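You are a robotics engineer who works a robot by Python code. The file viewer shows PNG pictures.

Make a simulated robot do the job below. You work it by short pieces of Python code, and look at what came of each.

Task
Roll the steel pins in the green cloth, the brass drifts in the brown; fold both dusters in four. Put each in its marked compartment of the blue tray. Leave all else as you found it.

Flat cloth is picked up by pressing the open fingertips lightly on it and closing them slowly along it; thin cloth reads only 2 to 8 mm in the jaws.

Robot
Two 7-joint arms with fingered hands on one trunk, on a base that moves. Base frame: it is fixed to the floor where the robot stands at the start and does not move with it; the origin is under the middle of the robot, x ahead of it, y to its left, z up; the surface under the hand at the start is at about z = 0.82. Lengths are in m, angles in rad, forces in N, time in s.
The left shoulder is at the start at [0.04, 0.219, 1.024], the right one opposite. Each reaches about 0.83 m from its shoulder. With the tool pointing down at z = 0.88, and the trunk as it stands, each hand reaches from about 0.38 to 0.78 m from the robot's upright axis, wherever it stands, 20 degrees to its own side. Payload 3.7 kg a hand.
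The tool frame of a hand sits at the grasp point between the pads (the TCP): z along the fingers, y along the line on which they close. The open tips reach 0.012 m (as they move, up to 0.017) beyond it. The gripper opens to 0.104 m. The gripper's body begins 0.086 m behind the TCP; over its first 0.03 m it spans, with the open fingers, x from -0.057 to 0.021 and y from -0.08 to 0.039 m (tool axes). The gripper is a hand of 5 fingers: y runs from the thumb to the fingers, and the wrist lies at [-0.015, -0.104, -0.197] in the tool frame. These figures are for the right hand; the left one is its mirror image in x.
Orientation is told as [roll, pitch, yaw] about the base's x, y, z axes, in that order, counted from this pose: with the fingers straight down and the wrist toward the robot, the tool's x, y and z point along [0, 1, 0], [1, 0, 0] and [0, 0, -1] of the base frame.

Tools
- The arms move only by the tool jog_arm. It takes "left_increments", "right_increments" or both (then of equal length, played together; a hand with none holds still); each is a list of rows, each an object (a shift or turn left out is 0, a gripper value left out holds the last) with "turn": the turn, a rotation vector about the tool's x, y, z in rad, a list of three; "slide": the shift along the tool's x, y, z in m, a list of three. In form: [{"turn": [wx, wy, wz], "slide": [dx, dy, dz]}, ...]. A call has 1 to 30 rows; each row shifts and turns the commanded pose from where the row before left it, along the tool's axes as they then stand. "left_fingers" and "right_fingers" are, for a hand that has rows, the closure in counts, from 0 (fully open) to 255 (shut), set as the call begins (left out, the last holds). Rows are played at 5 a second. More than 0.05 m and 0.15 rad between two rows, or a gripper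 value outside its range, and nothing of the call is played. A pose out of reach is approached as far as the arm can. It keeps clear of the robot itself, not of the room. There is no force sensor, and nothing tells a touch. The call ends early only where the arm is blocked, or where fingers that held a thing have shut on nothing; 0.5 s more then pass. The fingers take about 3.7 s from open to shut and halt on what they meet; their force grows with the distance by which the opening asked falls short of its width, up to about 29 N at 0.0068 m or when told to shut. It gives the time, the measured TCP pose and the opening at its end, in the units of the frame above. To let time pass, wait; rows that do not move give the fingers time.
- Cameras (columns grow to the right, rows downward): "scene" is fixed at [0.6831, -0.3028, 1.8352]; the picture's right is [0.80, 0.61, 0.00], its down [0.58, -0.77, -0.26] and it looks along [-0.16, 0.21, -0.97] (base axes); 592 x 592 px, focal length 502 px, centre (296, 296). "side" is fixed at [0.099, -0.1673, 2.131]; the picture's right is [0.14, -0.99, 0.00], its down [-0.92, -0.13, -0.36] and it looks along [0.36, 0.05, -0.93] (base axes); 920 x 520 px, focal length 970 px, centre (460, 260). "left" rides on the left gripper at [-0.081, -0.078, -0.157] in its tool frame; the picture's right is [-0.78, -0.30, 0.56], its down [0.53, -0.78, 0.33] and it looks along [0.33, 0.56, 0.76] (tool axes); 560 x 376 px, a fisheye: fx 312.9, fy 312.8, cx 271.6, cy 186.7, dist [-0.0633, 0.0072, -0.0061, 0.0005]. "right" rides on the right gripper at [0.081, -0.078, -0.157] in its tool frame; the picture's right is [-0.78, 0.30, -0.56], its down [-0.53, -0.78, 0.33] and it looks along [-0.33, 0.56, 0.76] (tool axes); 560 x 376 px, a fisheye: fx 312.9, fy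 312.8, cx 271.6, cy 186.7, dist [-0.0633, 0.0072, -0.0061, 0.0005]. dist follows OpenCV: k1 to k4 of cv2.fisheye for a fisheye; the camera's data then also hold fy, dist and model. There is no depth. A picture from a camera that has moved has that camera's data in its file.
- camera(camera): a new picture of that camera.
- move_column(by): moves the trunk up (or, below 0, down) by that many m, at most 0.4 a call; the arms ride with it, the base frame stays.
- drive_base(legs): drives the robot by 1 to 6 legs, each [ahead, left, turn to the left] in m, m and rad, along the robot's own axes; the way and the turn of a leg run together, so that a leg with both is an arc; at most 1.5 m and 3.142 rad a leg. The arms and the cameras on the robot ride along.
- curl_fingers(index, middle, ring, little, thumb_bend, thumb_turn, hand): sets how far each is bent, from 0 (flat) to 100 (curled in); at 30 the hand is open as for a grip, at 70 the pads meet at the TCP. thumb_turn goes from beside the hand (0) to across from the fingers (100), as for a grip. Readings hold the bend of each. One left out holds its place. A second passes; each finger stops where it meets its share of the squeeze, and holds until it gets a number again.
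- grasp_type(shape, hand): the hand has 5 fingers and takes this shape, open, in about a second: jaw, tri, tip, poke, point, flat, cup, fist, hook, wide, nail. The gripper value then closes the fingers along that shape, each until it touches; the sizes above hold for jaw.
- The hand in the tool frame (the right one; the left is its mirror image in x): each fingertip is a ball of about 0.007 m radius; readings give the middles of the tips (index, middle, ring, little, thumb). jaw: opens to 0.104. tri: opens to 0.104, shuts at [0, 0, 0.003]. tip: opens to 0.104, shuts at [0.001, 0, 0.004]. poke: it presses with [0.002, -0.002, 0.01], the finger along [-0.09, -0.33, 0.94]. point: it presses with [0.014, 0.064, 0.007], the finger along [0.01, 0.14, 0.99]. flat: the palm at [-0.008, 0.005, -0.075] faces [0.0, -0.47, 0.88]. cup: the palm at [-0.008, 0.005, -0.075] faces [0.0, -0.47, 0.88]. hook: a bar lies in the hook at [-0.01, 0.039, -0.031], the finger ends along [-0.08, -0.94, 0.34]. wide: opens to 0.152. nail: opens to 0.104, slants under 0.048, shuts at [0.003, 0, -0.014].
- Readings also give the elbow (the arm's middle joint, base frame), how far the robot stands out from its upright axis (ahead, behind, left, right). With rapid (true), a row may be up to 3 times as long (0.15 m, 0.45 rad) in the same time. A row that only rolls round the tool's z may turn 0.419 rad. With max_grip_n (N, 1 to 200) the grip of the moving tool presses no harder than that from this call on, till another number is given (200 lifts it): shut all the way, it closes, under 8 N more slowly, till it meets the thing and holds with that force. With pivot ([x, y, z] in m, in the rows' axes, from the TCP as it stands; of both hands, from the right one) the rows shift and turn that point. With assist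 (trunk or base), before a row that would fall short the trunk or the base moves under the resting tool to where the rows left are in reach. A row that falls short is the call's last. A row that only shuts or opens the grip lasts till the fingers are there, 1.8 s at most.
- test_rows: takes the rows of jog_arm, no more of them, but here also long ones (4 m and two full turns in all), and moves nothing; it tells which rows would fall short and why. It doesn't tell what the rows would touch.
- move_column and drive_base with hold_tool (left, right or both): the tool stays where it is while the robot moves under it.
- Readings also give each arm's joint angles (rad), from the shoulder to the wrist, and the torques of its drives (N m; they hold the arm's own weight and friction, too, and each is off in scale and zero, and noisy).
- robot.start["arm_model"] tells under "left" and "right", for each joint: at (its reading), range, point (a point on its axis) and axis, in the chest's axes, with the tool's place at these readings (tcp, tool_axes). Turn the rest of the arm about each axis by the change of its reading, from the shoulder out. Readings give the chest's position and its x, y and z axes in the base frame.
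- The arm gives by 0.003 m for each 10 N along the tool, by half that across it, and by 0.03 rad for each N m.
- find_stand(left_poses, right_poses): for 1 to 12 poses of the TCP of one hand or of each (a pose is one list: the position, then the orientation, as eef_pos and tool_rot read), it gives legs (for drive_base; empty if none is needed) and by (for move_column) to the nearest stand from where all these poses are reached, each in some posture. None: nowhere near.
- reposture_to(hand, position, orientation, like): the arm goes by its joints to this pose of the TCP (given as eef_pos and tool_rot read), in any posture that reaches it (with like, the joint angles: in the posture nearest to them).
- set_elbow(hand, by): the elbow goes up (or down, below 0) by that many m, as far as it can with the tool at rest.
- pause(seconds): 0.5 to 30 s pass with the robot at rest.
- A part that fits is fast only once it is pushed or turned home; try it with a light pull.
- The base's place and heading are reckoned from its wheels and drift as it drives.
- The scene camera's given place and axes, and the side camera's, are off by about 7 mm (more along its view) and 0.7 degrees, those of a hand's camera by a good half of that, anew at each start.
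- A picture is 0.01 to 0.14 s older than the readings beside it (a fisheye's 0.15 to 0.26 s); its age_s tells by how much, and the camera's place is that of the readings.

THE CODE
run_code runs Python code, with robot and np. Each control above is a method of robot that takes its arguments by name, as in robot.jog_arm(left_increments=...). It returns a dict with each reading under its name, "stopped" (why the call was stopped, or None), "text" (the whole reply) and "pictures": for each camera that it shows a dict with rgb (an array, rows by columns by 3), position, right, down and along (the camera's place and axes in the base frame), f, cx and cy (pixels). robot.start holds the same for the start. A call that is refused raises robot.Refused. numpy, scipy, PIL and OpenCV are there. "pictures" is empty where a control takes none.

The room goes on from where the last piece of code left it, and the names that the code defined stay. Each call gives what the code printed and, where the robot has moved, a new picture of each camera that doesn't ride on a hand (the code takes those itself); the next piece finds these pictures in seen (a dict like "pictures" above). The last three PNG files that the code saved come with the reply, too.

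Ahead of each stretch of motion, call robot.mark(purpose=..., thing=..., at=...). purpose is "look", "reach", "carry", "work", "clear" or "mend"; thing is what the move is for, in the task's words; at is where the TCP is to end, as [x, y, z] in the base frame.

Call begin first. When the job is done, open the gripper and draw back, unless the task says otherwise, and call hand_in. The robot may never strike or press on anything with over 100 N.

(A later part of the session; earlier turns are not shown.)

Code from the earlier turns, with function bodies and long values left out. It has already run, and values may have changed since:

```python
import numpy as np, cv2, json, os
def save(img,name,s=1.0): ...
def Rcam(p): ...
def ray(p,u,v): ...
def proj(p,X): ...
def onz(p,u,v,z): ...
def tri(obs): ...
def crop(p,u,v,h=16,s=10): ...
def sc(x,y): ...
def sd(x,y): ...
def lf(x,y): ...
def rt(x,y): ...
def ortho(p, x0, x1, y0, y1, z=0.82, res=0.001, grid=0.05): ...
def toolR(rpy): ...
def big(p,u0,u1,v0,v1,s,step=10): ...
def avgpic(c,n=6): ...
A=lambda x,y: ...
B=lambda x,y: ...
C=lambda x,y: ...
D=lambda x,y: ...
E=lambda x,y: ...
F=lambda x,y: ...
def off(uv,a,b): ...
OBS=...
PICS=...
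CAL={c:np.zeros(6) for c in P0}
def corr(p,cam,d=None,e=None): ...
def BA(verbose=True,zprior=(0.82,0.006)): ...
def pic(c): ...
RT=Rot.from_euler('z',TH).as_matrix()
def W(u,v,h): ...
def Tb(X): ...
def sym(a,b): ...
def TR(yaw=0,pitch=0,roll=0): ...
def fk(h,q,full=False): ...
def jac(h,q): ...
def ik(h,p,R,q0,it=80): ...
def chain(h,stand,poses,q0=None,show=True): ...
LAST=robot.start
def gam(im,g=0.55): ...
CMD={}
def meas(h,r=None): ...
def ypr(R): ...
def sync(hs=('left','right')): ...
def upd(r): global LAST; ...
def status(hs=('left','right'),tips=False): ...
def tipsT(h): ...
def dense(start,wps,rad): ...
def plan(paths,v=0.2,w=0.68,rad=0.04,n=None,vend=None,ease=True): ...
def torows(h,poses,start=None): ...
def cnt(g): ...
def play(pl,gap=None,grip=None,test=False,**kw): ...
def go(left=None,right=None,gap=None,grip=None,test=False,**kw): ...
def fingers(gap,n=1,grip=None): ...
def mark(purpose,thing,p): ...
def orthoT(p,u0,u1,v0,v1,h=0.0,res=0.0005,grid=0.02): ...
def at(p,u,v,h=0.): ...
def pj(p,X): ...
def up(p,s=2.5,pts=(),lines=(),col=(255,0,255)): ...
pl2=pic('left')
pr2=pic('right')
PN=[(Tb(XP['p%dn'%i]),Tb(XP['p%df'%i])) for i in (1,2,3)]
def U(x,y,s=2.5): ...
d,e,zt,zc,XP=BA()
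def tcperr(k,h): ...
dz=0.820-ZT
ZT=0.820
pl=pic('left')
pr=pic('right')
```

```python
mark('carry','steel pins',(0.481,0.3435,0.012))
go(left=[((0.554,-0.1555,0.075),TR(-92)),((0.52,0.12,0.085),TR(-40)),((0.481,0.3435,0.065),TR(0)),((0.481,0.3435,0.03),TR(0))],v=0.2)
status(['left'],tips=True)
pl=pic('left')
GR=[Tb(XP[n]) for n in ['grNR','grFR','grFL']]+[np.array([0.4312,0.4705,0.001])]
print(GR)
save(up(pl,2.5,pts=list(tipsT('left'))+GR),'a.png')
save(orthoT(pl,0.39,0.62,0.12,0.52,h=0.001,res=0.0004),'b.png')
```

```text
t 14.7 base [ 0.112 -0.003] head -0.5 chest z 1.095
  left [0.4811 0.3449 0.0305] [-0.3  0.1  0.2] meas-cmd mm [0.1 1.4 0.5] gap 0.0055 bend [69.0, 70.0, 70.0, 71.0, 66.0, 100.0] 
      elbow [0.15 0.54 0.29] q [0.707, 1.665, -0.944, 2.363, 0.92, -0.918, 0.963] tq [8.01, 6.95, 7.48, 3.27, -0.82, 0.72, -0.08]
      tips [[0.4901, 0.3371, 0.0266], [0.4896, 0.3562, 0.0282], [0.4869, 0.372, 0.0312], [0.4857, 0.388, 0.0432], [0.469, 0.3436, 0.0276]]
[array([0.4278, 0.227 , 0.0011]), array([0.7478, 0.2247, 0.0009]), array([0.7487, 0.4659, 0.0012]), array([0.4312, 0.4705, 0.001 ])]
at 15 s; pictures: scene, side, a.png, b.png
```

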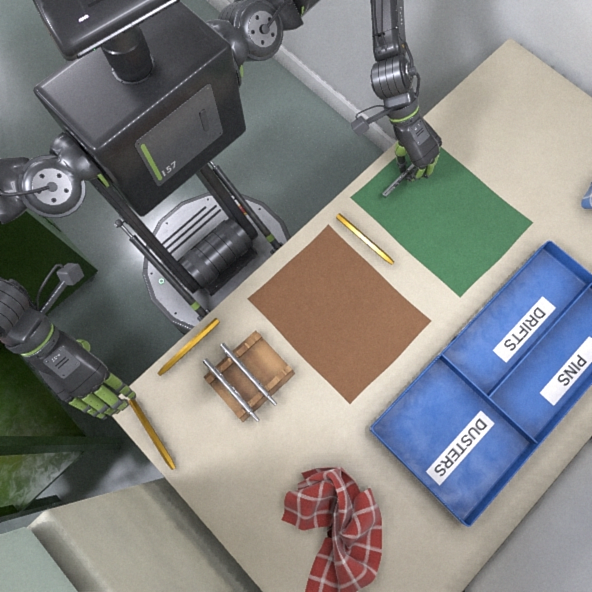

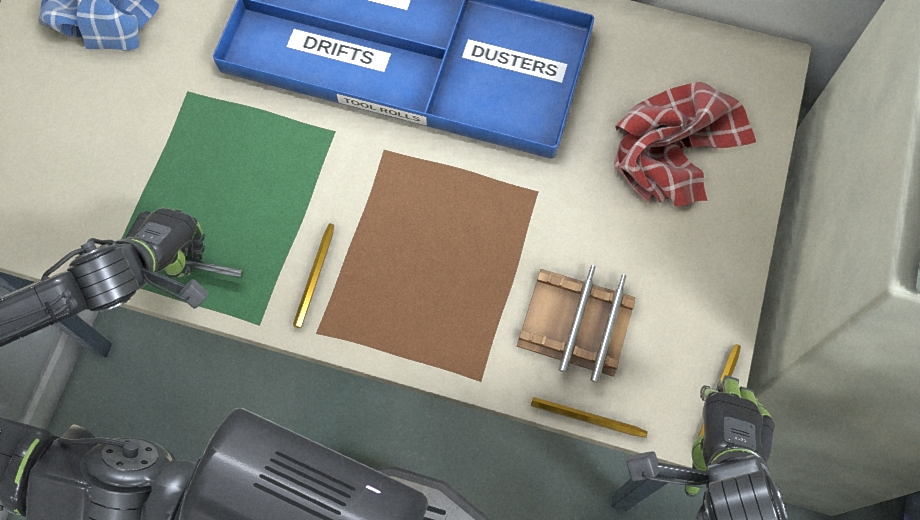

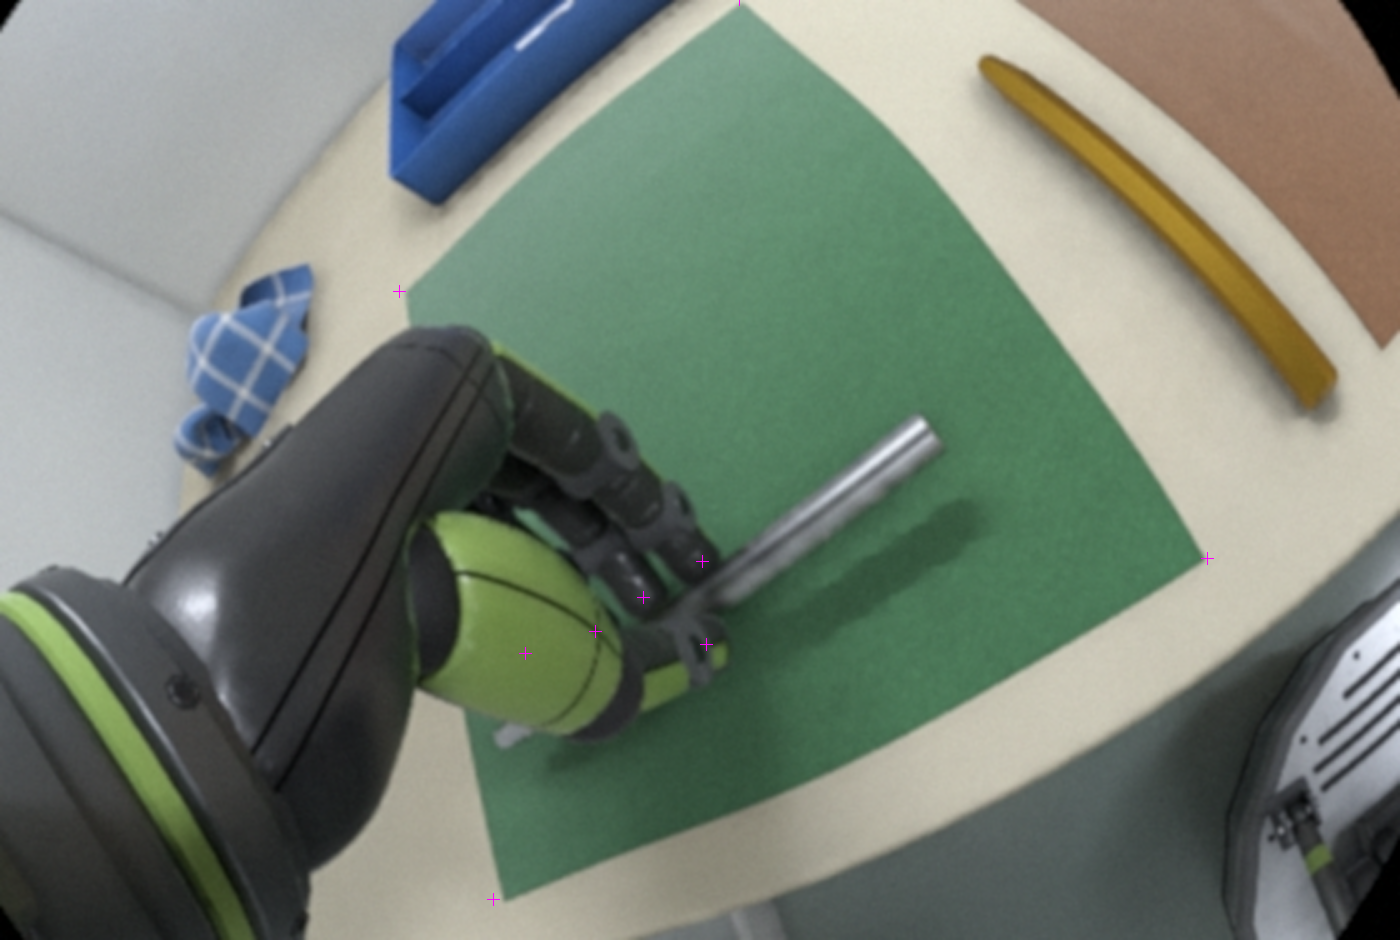

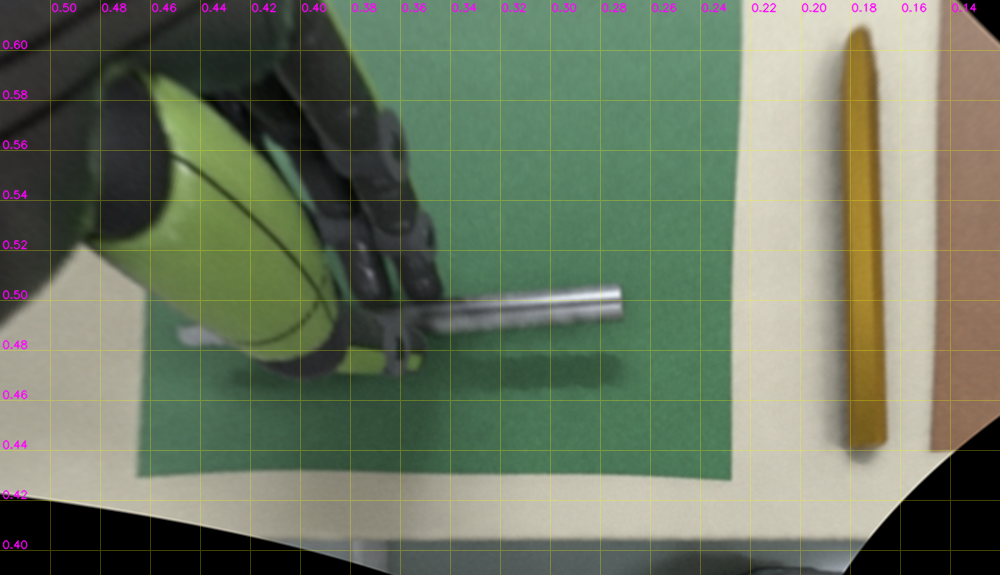

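```python
ps=pic('side'); pc=pic('scene')
save(np.hstack([big(ps,160,260,230,310,8),big(pc,370,440,150,230,8)]),'a.png')
a=U(931,432); b=U(498,741)
for h in (0.02,0.025,0.03): 
    A_,B_=at(pl,*a,h),at(pl,*b,h); print(h,A_,B_,np.linalg.norm(A_-B_),pj(ps,A_),pj(pc,A_))
```

```text
0.02 [0.4889 0.2708 0.02  ] [0.4769 0.4286 0.02  ] 0.15830769313687232 [243.1222 272.805 ] [384.4648 198.3202]
0.025 [0.4863 0.2705 0.025 ] [0.4746 0.4237 0.025 ] 0.15364140405066237 [241.9183 273.3217] [383.8468 196.5622]
0.03 [0.4837 0.2702 0.03  ] [0.4724 0.4187 0.03  ] 0.14897511496445237 [240.7044 273.8427] [383.2238 194.7901]
at 15 s; pictures: a.png
```

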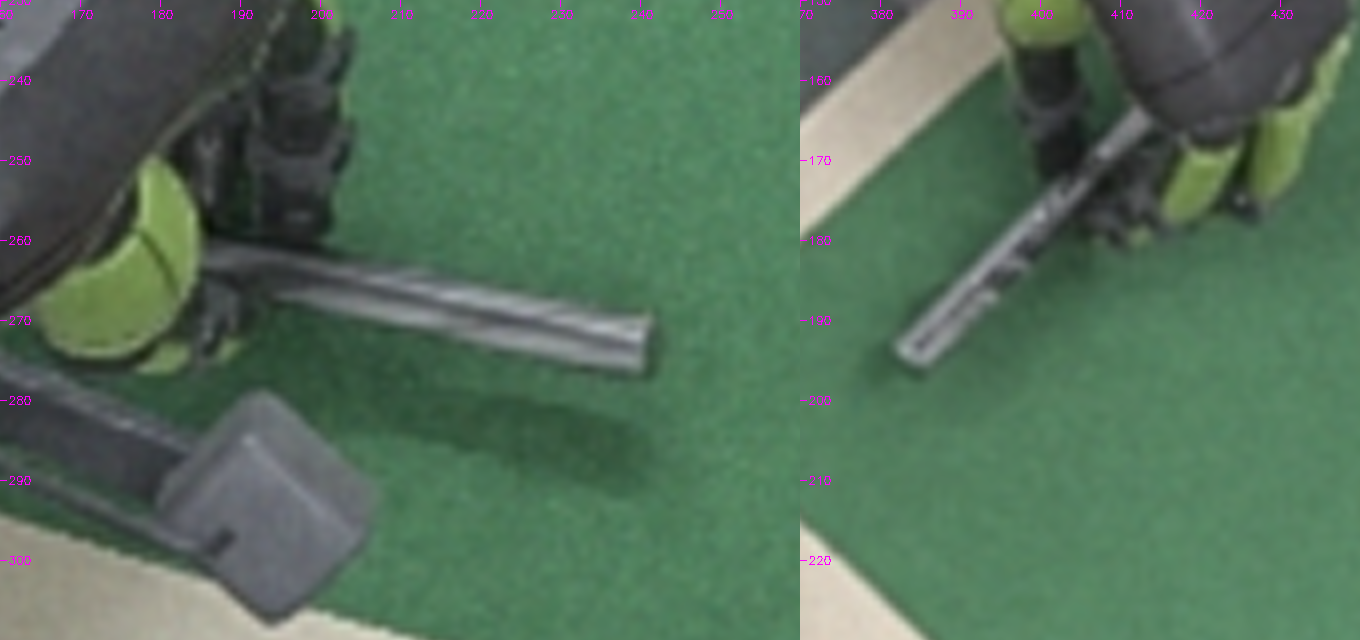

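```python
def force(h,tq0,tq1=None,q=None):
    q=np.array(LAST[h+'_joint angles']); J,_,_,_=jac(h,q); dt=np.array(LAST[h+'_joint torques'] if tq1 is None else tq1)-np.array(tq0)
    return -np.linalg.lstsq(J[:3].T,dt,rcond=None)[0]
tq0=LAST['left_joint torques']
go(left=[((0.481,0.342,0.0115),TR(-2.5,0,2.5))],v=0.05)
status(['left'],tips=True); print(force('left',tq0))
pl=pic('left')
save(up(pl,2.5,pts=list(tipsT('left'))+GR),'a.png')
```

```text
t 15.6 base [ 0.112 -0.003] head -0.5 chest z 1.095
  left [0.4808 0.3426 0.0131] [-2.7 -0.4  2.5] meas-cmd mm [-0.2  0.6  1.6] gap 0.0067 bend [69.0, 70.0, 70.0, 71.0, 66.0, 100.0] 
      elbow [0.16 0.54 0.29] q [0.674, 1.635, -0.976, 2.363, 0.817, -0.911, 0.97] tq [6.53, 7.51, 6.34, 3.02, -0.74, 0.57, -0.1]
      tips [[0.4894, 0.3346, 0.0089], [0.49, 0.3529, 0.0114], [0.4876, 0.3695, 0.0149], [0.4889, 0.3845, 0.0267], [0.4686, 0.342, 0.0101]]
[ 1.6292 -1.2227  2.4088]
at 16 s; pictures: scene, side, a.png
```

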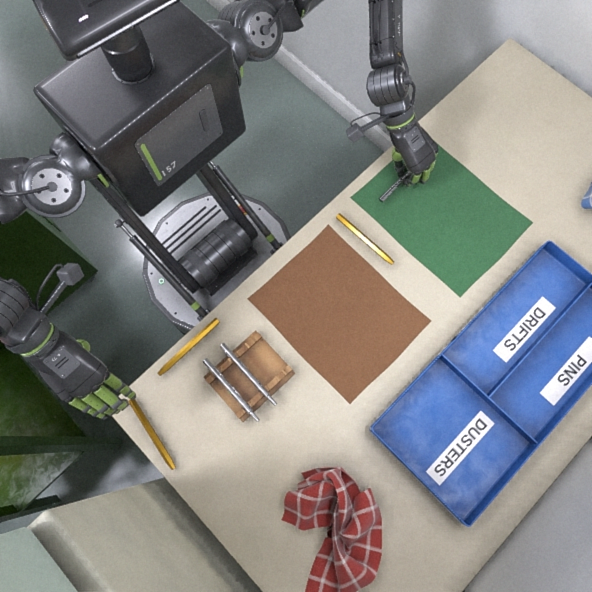

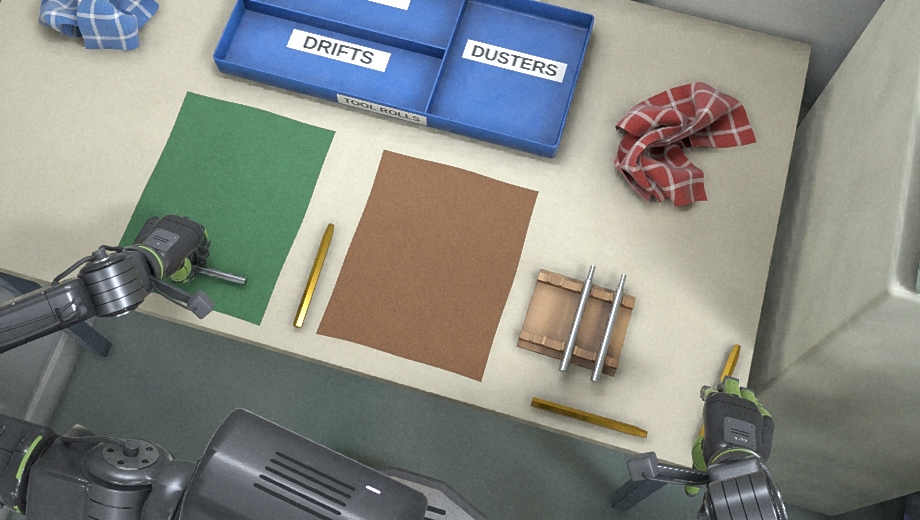

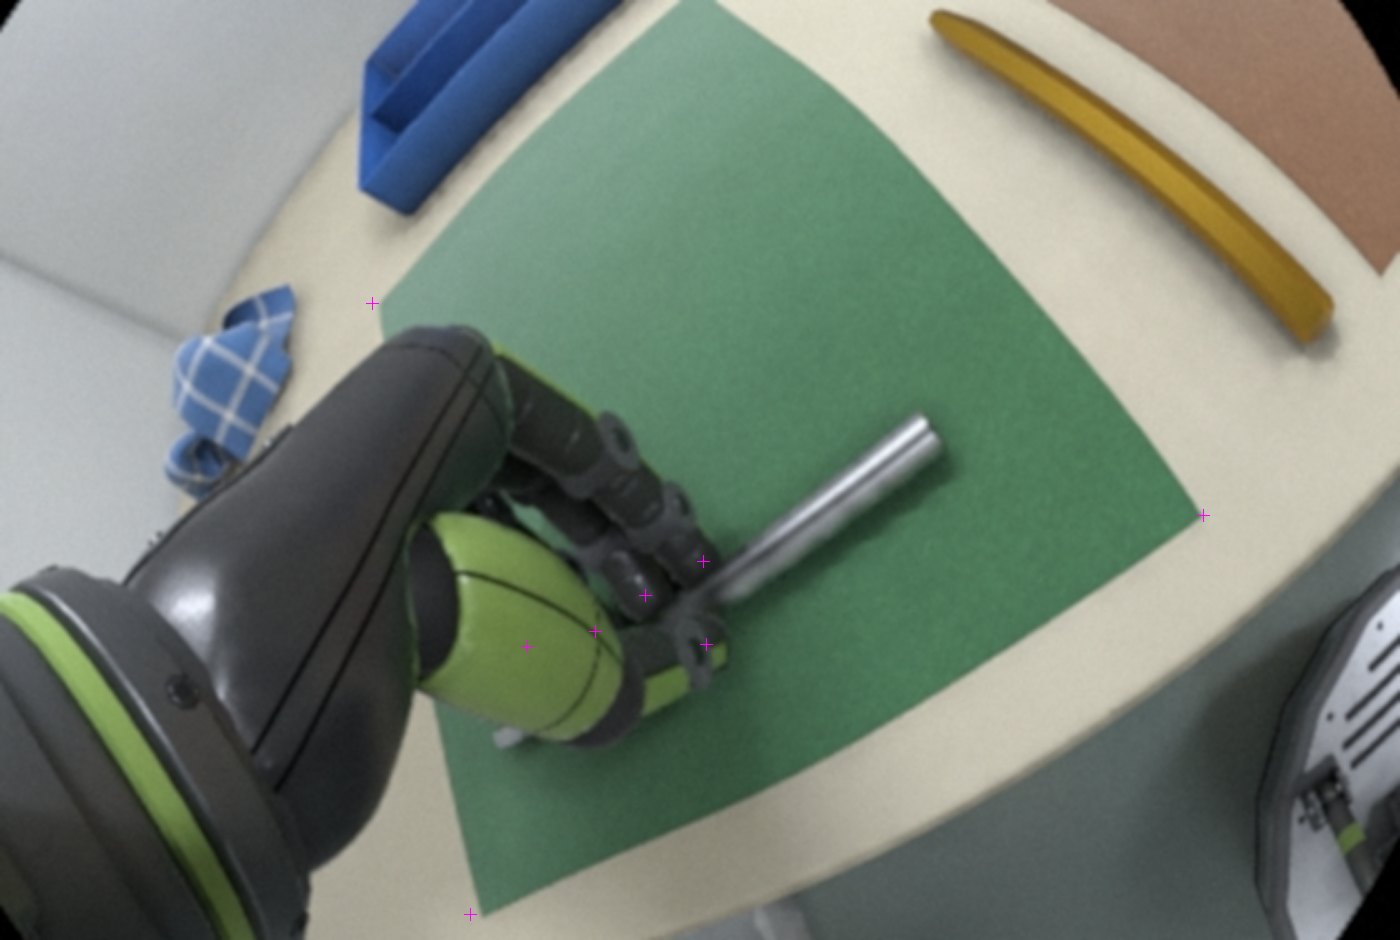

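```python
mark('clear','steel pins',(0.481,0.342,0.012))
fingers({'left':0.019})
status(['left'],tips=True)
pl=pic('left')
save(up(pl,2.0,pts=list(tipsT('left'))+GR),'a.png')
save(orthoT(pl,0.39,0.62,0.12,0.52,h=0.006,res=0.0004),'b.png')
```

```text
t 17.0 base [ 0.112 -0.003] head -0.5 chest z 1.095
  left [0.4807 0.3424 0.013 ] [-2.7 -0.3  2.4] meas-cmd mm [-0.3  0.4  1.5] gap 0.0197 bend [63.0, 62.0, 63.0, 63.0, 62.0, 100.0] 
      elbow [0.16 0.54 0.29] q [0.674, 1.635, -0.976, 2.363, 0.819, -0.911, 0.97] tq [5.92, 7.93, 6.16, 3.15, -0.7, 0.64, -0.11]
      tips [[0.4965, 0.336, 0.0085], [0.4992, 0.3528, 0.0096], [0.4992, 0.3681, 0.0145], [0.5009, 0.3838, 0.0274], [0.4634, 0.3434, 0.0101]]
at 17 s; pictures: scene, side, a.png, b.png
```

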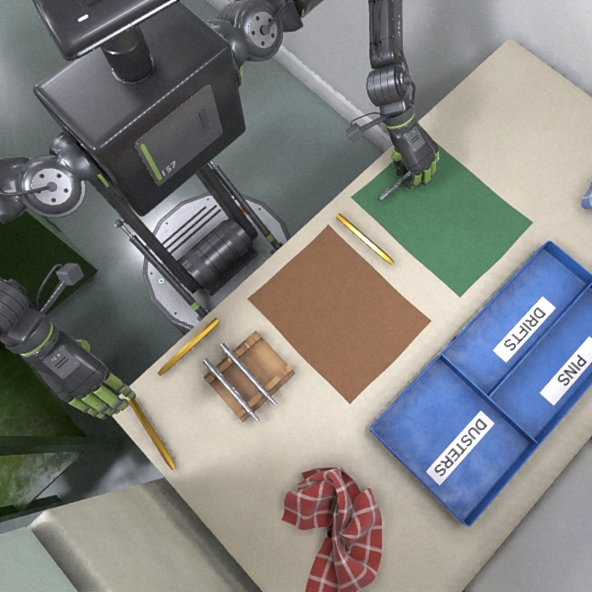

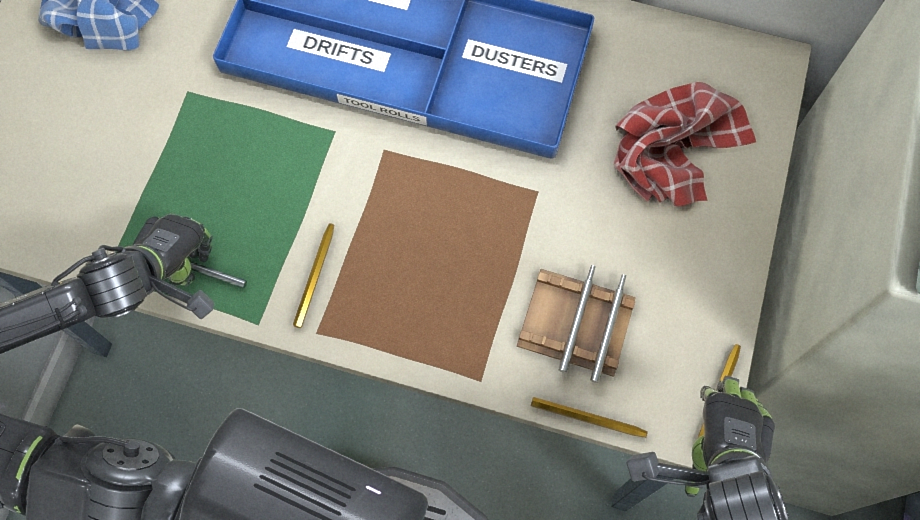

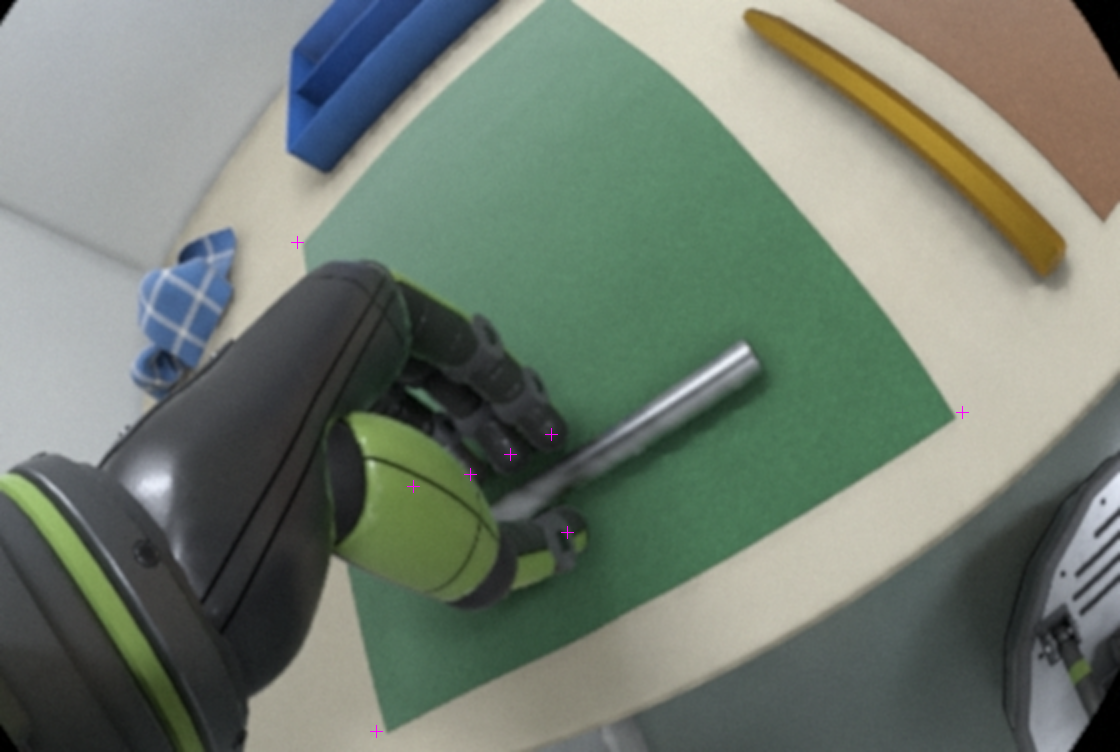

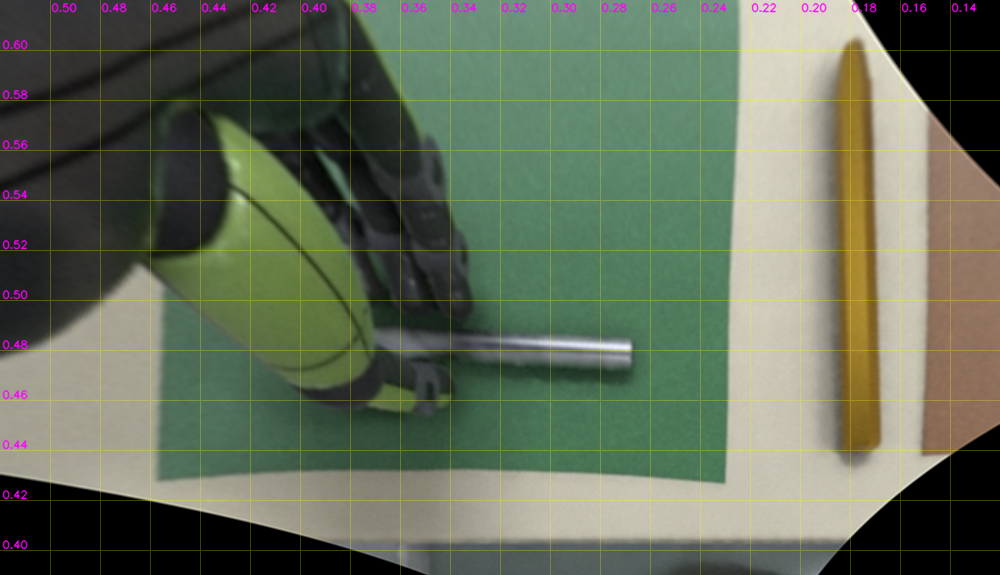

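```python
mark('reach','steel pins',(0.5525,-0.2,0.026))
go(left=[((0.481,0.342,0.035),TR(-2.5,0,2.5))],v=0.1,vend=0.1)
go(left=[((0.485,0.33,0.07),TR(-5)),((0.53,0.05,0.085),TR(-55)),((0.5525,-0.2005,0.07),TR(-92)),((0.5525,-0.2005,0.0245),TR(-92))],v=0.22,gap={'left':0.028},rad=0.03)
status(['left'],tips=True)
pl=pic('left')
PN=[(Tb(XP['p%dn'%i]),Tb(XP['p%df'%i])) for i in (1,2,3)]
save(up(pl,2.0,pts=list(tipsT('left')),lines=PN[1:]),'a.png')
ps=pic('side'); pc=pic('scene')
save(np.hstack([orthoT(p,0.39,0.78,0.15,0.52,h=0.006,res=0.0006) for p in (ps,pc)]),'b.png')
```

```text
t 21.8 base [ 0.112 -0.003] head -0.4 chest z 1.095
  left [ 0.5535 -0.2015  0.0277] [-91.9  -0.5   0.4] meas-cmd mm [ 1.  -1.   3.2] gap 0.0283 bend [59.0, 61.0, 59.0, 59.0, 59.0, 100.0] 
      elbow [0.46 0.18 0.2 ] q [1.323, -0.072, -1.382, 1.21, 1.51, -1.058, -0.417] tq [17.79, -2.92, 5.03, 4.78, -0.28, 0.73, -0.02]
      tips [[0.5467, -0.2228, 0.0239], [0.5638, -0.2206, 0.0249], [0.5798, -0.2244, 0.0283], [0.5941, -0.2275, 0.0401], [0.5547, -0.18, 0.0251]]
at 22 s; pictures: scene, side, a.png, b.png
```

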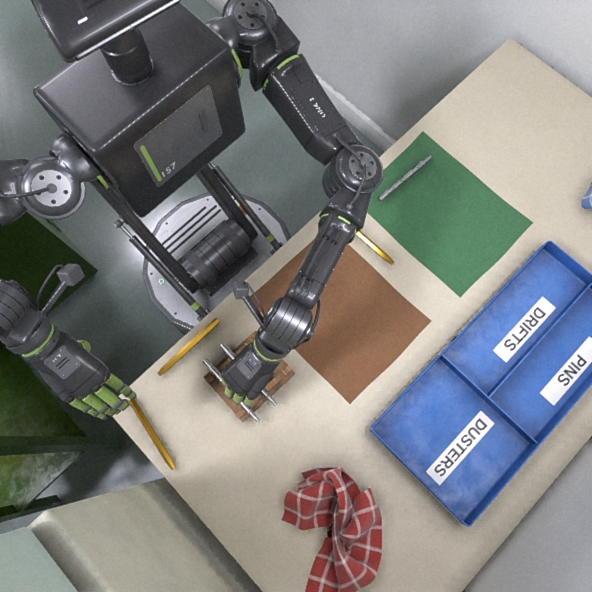

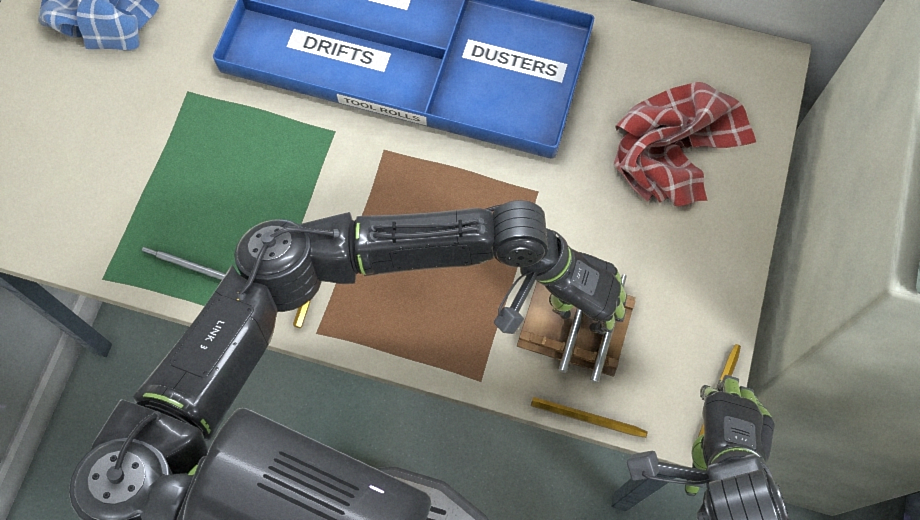

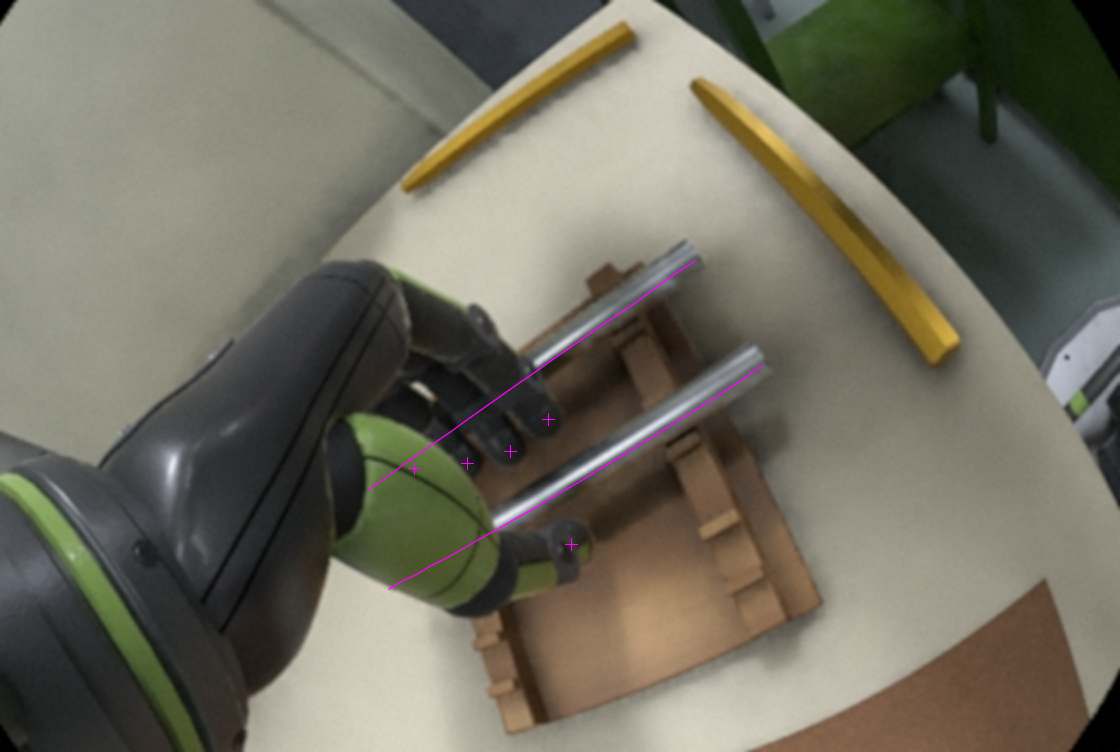

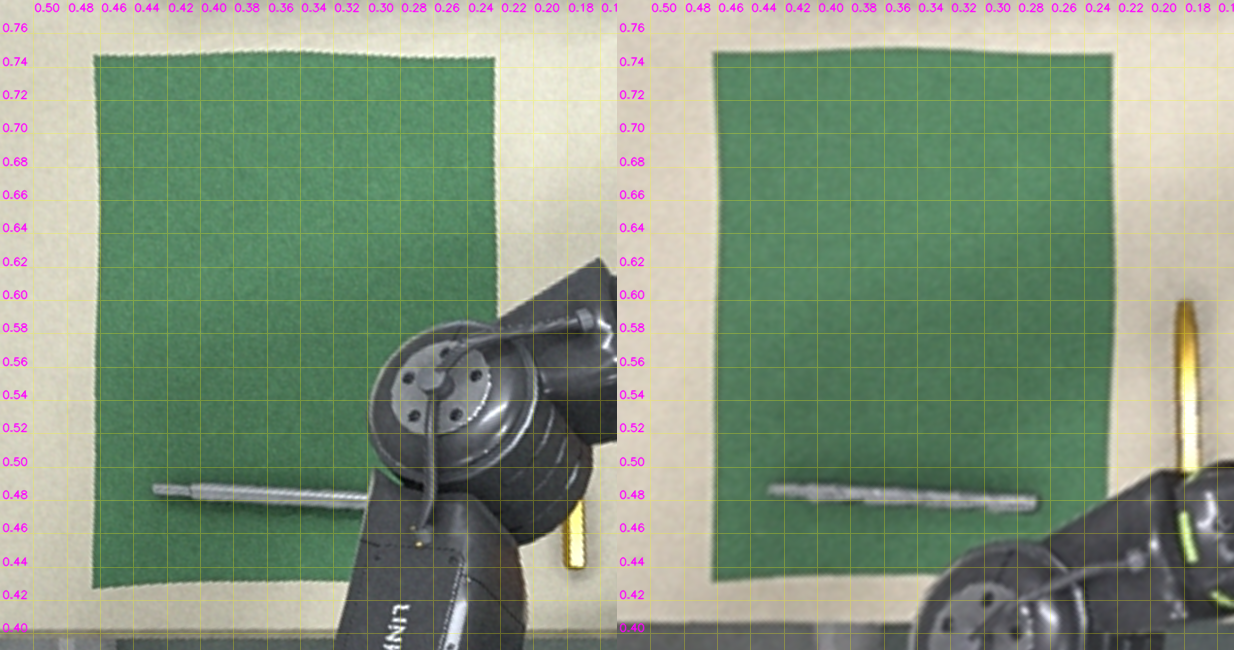

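```python
fingers({'left':0},grip=12); print(LAST['left_finger_gap'])
mark('carry','steel pins',(0.514,0.3425,0.012))
go(left=[((0.5525,-0.2005,0.075),TR(-92)),((0.53,0.11,0.085),TR(-40)),((0.514,0.3425,0.065),TR(-1)),((0.514,0.3425,0.022),TR(-1,0,1))],v=0.22)
status(['left'],tips=True)
pl=pic('left')
save(up(pl,2.0,pts=list(tipsT('left'))),'a.png')
save(orthoT(pl,0.39,0.62,0.12,0.52,h=0.017,res=0.0004),'b.png')
```

```text
0.0046
t 28.8 base [ 0.112 -0.003] head -0.5 chest z 1.095
  left [0.513  0.343  0.0234] [-1.2  0.   0.7] meas-cmd mm [-1.   0.5  1.4] gap 0.0036 bend [70.0, 70.0, 71.0, 71.0, 65.0, 100.0] 
      elbow [0.18 0.54 0.27] q [1.155, 1.543, -1.36, 2.262, 0.925, -0.972, 0.899] tq [9.5, 3.18, 7.58, 2.8, -0.82, 0.69, -0.03]
      tips [[0.5198, 0.3382, 0.019], [0.5192, 0.3541, 0.0197], [0.52, 0.3711, 0.0247], [0.5164, 0.3854, 0.0363], [0.4982, 0.3437, 0.0201]]
at 29 s; pictures: scene, side, a.png, b.png
```

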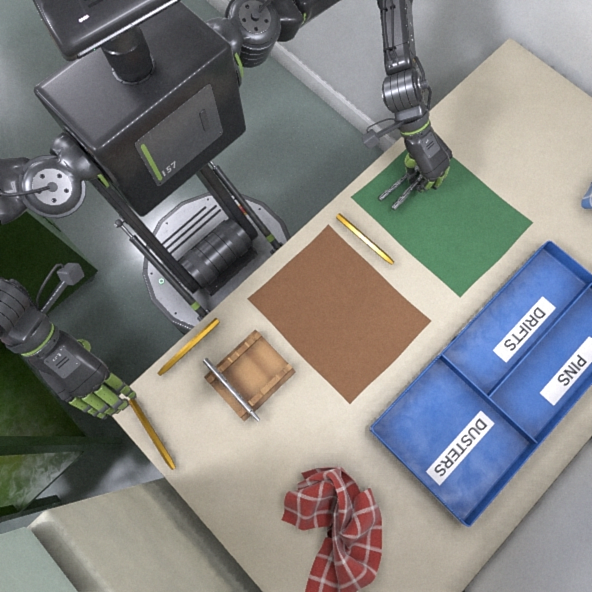

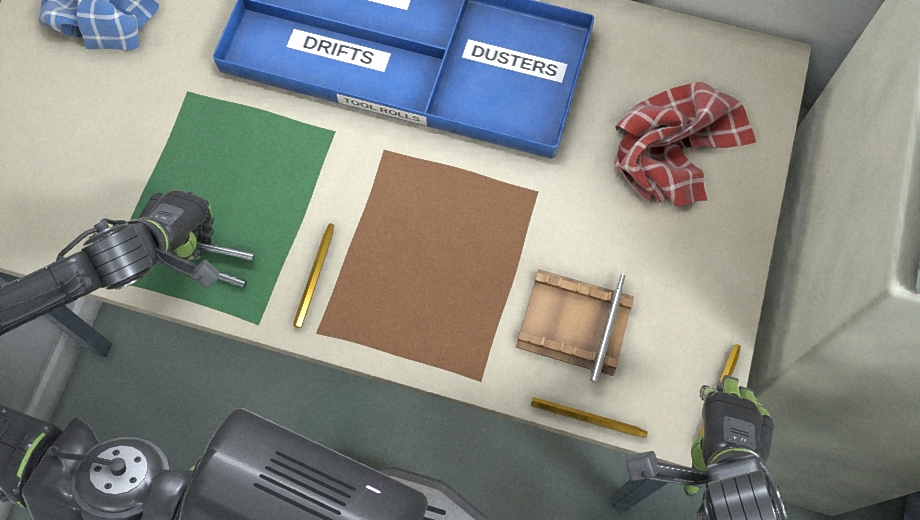

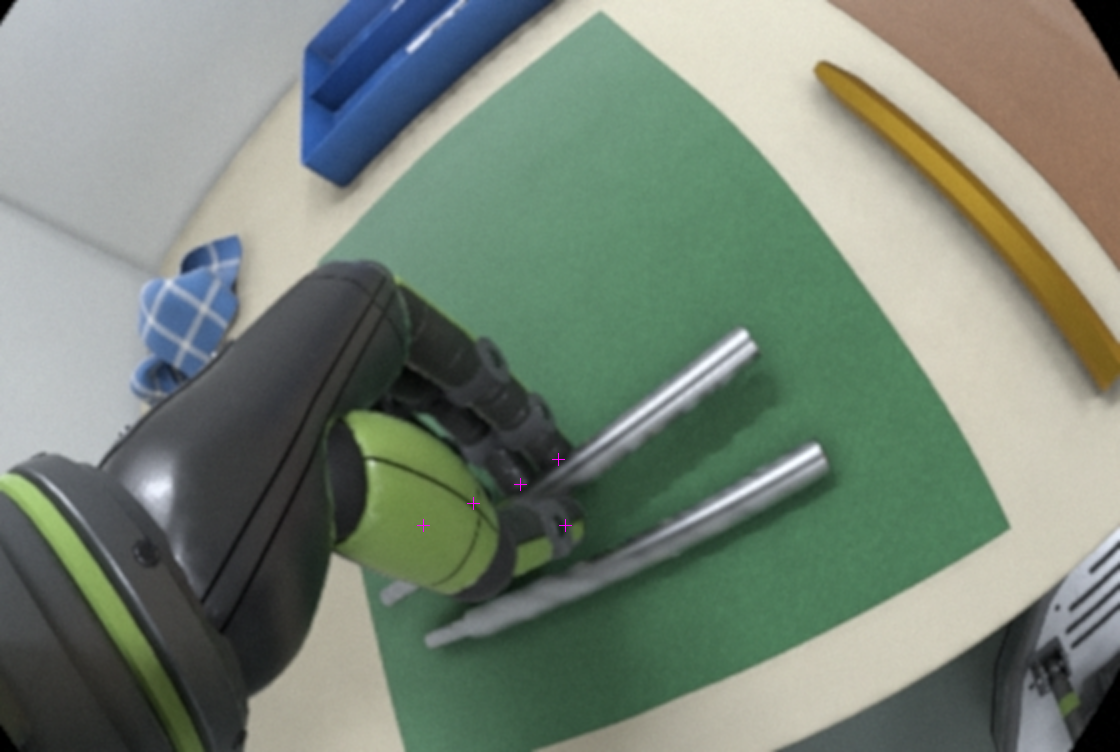

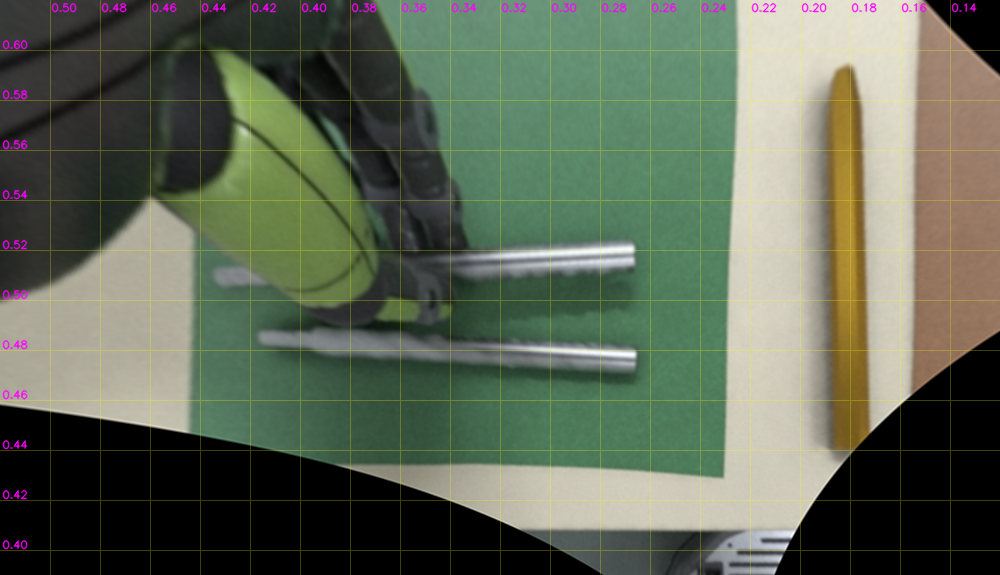

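```python
mark('carry','steel pins',(0.515,0.3425,0.012))
go(left=[((0.515,0.3425,0.0115),TR(-2,0,0))],v=0.05)
mark('clear','steel pins',(0.515,0.3425,0.035))
fingers({'left':0.017})
status(['left'],tips=True)
pl=pic('left'); save(orthoT(pl,0.39,0.62,0.12,0.52,h=0.006,res=0.0004),'a.png')
go(left=[((0.515,0.3425,0.035),TR(-2))],v=0.1,vend=0.1)
mark('reach','steel pins',(0.551,-0.2455,0.026))
go(left=[((0.515,0.33,0.07),TR(-5)),((0.53,0.03,0.085),TR(-55)),((0.551,-0.2445,0.07),TR(-92)),((0.551,-0.2445,0.0245),TR(-92))],v=0.22,gap={'left':0.028},rad=0.03)
status(['left'],tips=True)
pl=pic('left')
save(up(pl,2.0,pts=list(tipsT('left')),lines=PN[2:]),'b.png')
ps=pic('side'); pc=pic('scene')
save(np.hstack([orthoT(p,0.39,0.78,0.15,0.52,h=0.006,res=0.0006) for p in (ps,pc)]),'c.png')
```

```text
t 31.0 base [ 0.112 -0.003] head -0.5 chest z 1.095
  left [0.5148 0.3434 0.0132] [-1.9  0.   0.1] meas-cmd mm [-0.2  0.9  1.7] gap 0.0173 bend [63.0, 63.0, 64.0, 64.0, 64.0, 100.0] 
      elbow [0.18 0.54 0.27] q [1.133, 1.539, -1.375, 2.241, 0.911, -0.927, 0.89] tq [8.37, 3.51, 7.01, 3.68, -0.57, 0.58, -0.13]
      tips [[0.5309, 0.3363, 0.0096], [0.5312, 0.3542, 0.0092], [0.5314, 0.3712, 0.0136], [0.534, 0.3842, 0.0249], [0.4978, 0.3439, 0.01]]
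t 36.5 base [ 0.112 -0.003] head -0.5 chest z 1.094
  left [ 0.5515 -0.2445  0.0248] [-92.2  -0.1   0.1] meas-cmd mm [0.5 0.  0.3] gap 0.0271 bend [59.0, 59.0, 59.0, 59.0, 60.0, 100.0] 
      elbow [0.45 0.13 0.23] q [1.407, -0.211, -1.504, 1.026, 1.649, -0.974, -0.457] tq [20.68, -2.25, 6.76, 3.98, -0.17, 0.99, -0.09]
      tips [[0.5449, -0.2646, 0.0209], [0.562, -0.2657, 0.0211], [0.5791, -0.2675, 0.0246], [0.593, -0.2701, 0.0375], [0.552, -0.2229, 0.0222]]
at 36 s; pictures: scene, side, a.png, b.png, c.png
```

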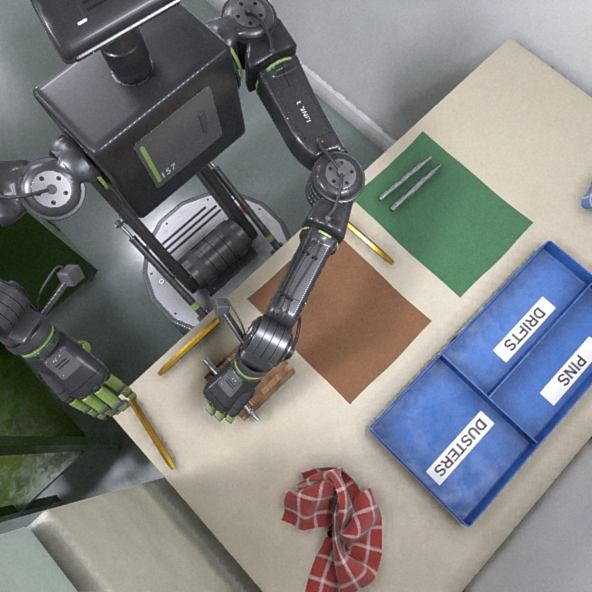

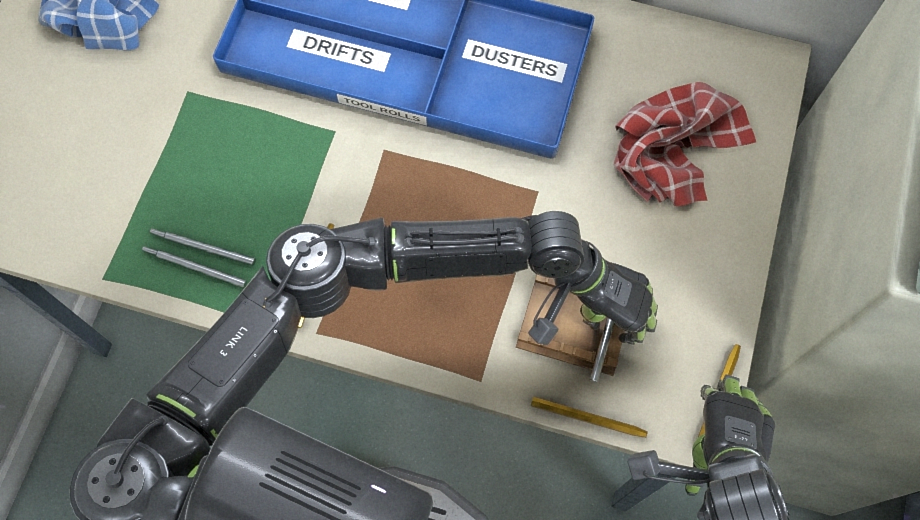

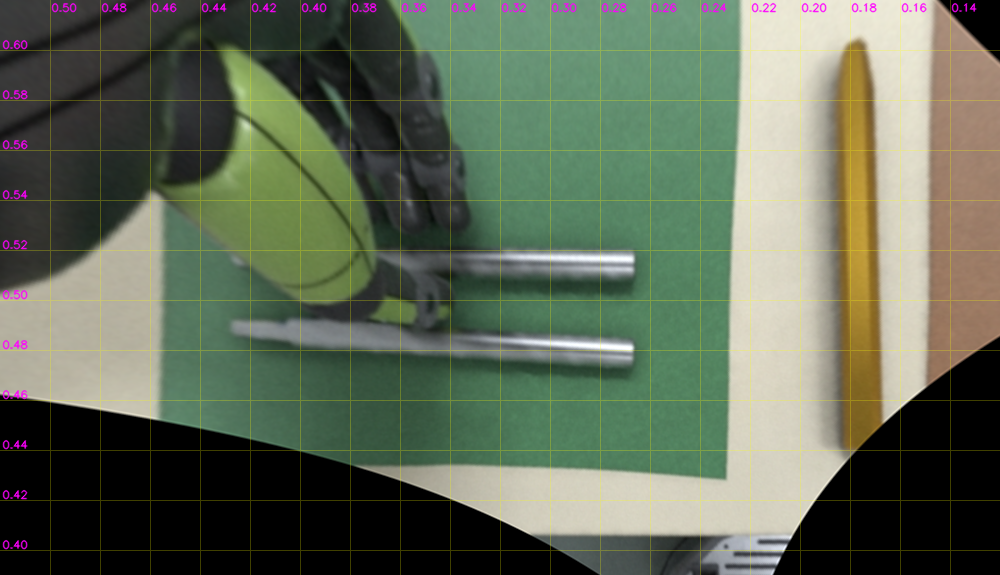

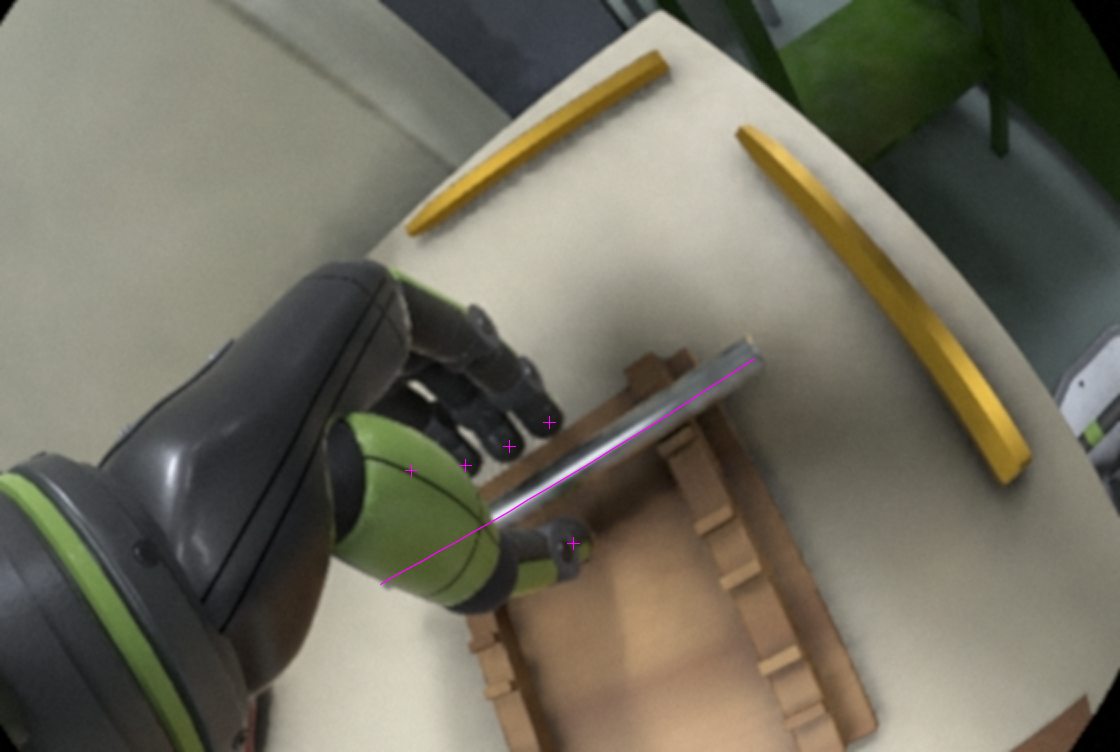

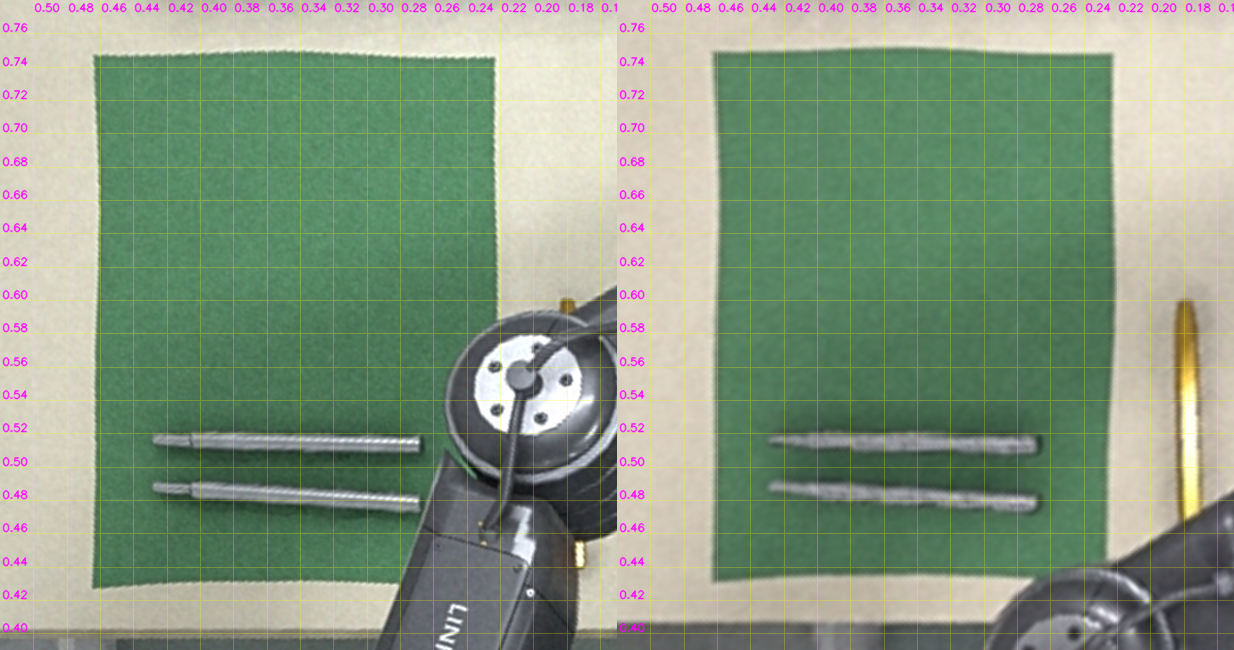

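```python
play({'left':[(np.array([0.551,-0.2445,0.027]),TR(-92))]},gap={'left':0.0},grip=12)
print(LAST['left_finger_gap'],LAST['t'])
if LAST['left_finger_gap']>0.009: fingers({'left':0},grip=12); print(LAST['left_finger_gap'])
mark('carry','steel pins',(0.548,0.3425,0.012))
go(left=[((0.551,-0.2445,0.075),TR(-92)),((0.54,0.09,0.085),TR(-40)),((0.548,0.3425,0.065),TR(-1)),((0.548,0.3425,0.0115),TR(-1))],v=0.22,vend=0.02)
status(['left'],tips=True)
pl=pic('left'); save(orthoT(pl,0.39,0.66,0.12,0.52,h=0.006,res=0.0004),'a.png')
```

```text
0.007 37.9
t 42.0 base [ 0.112 -0.003] head -0.5 chest z 1.094
  left [0.5467 0.3442 0.0129] [-1.3 -0.5 -0. ] meas-cmd mm [-1.3  1.7  1.4] gap 0.0058 bend [67.0, 69.0, 70.0, 71.0, 67.0, 100.0] 
      elbow [0.21 0.53 0.26] q [1.395, 1.456, -1.62, 2.14, 0.934, -0.92, 0.885] tq [8.89, 0.83, 6.29, 3.13, -0.58, 0.64, -0.14]
      tips [[0.5561, 0.3377, 0.0088], [0.5567, 0.3561, 0.0102], [0.5527, 0.3717, 0.0127], [0.5537, 0.3869, 0.0253], [0.5338, 0.3441, 0.0104]]
at 42 s; pictures: scene, side, a.png
```

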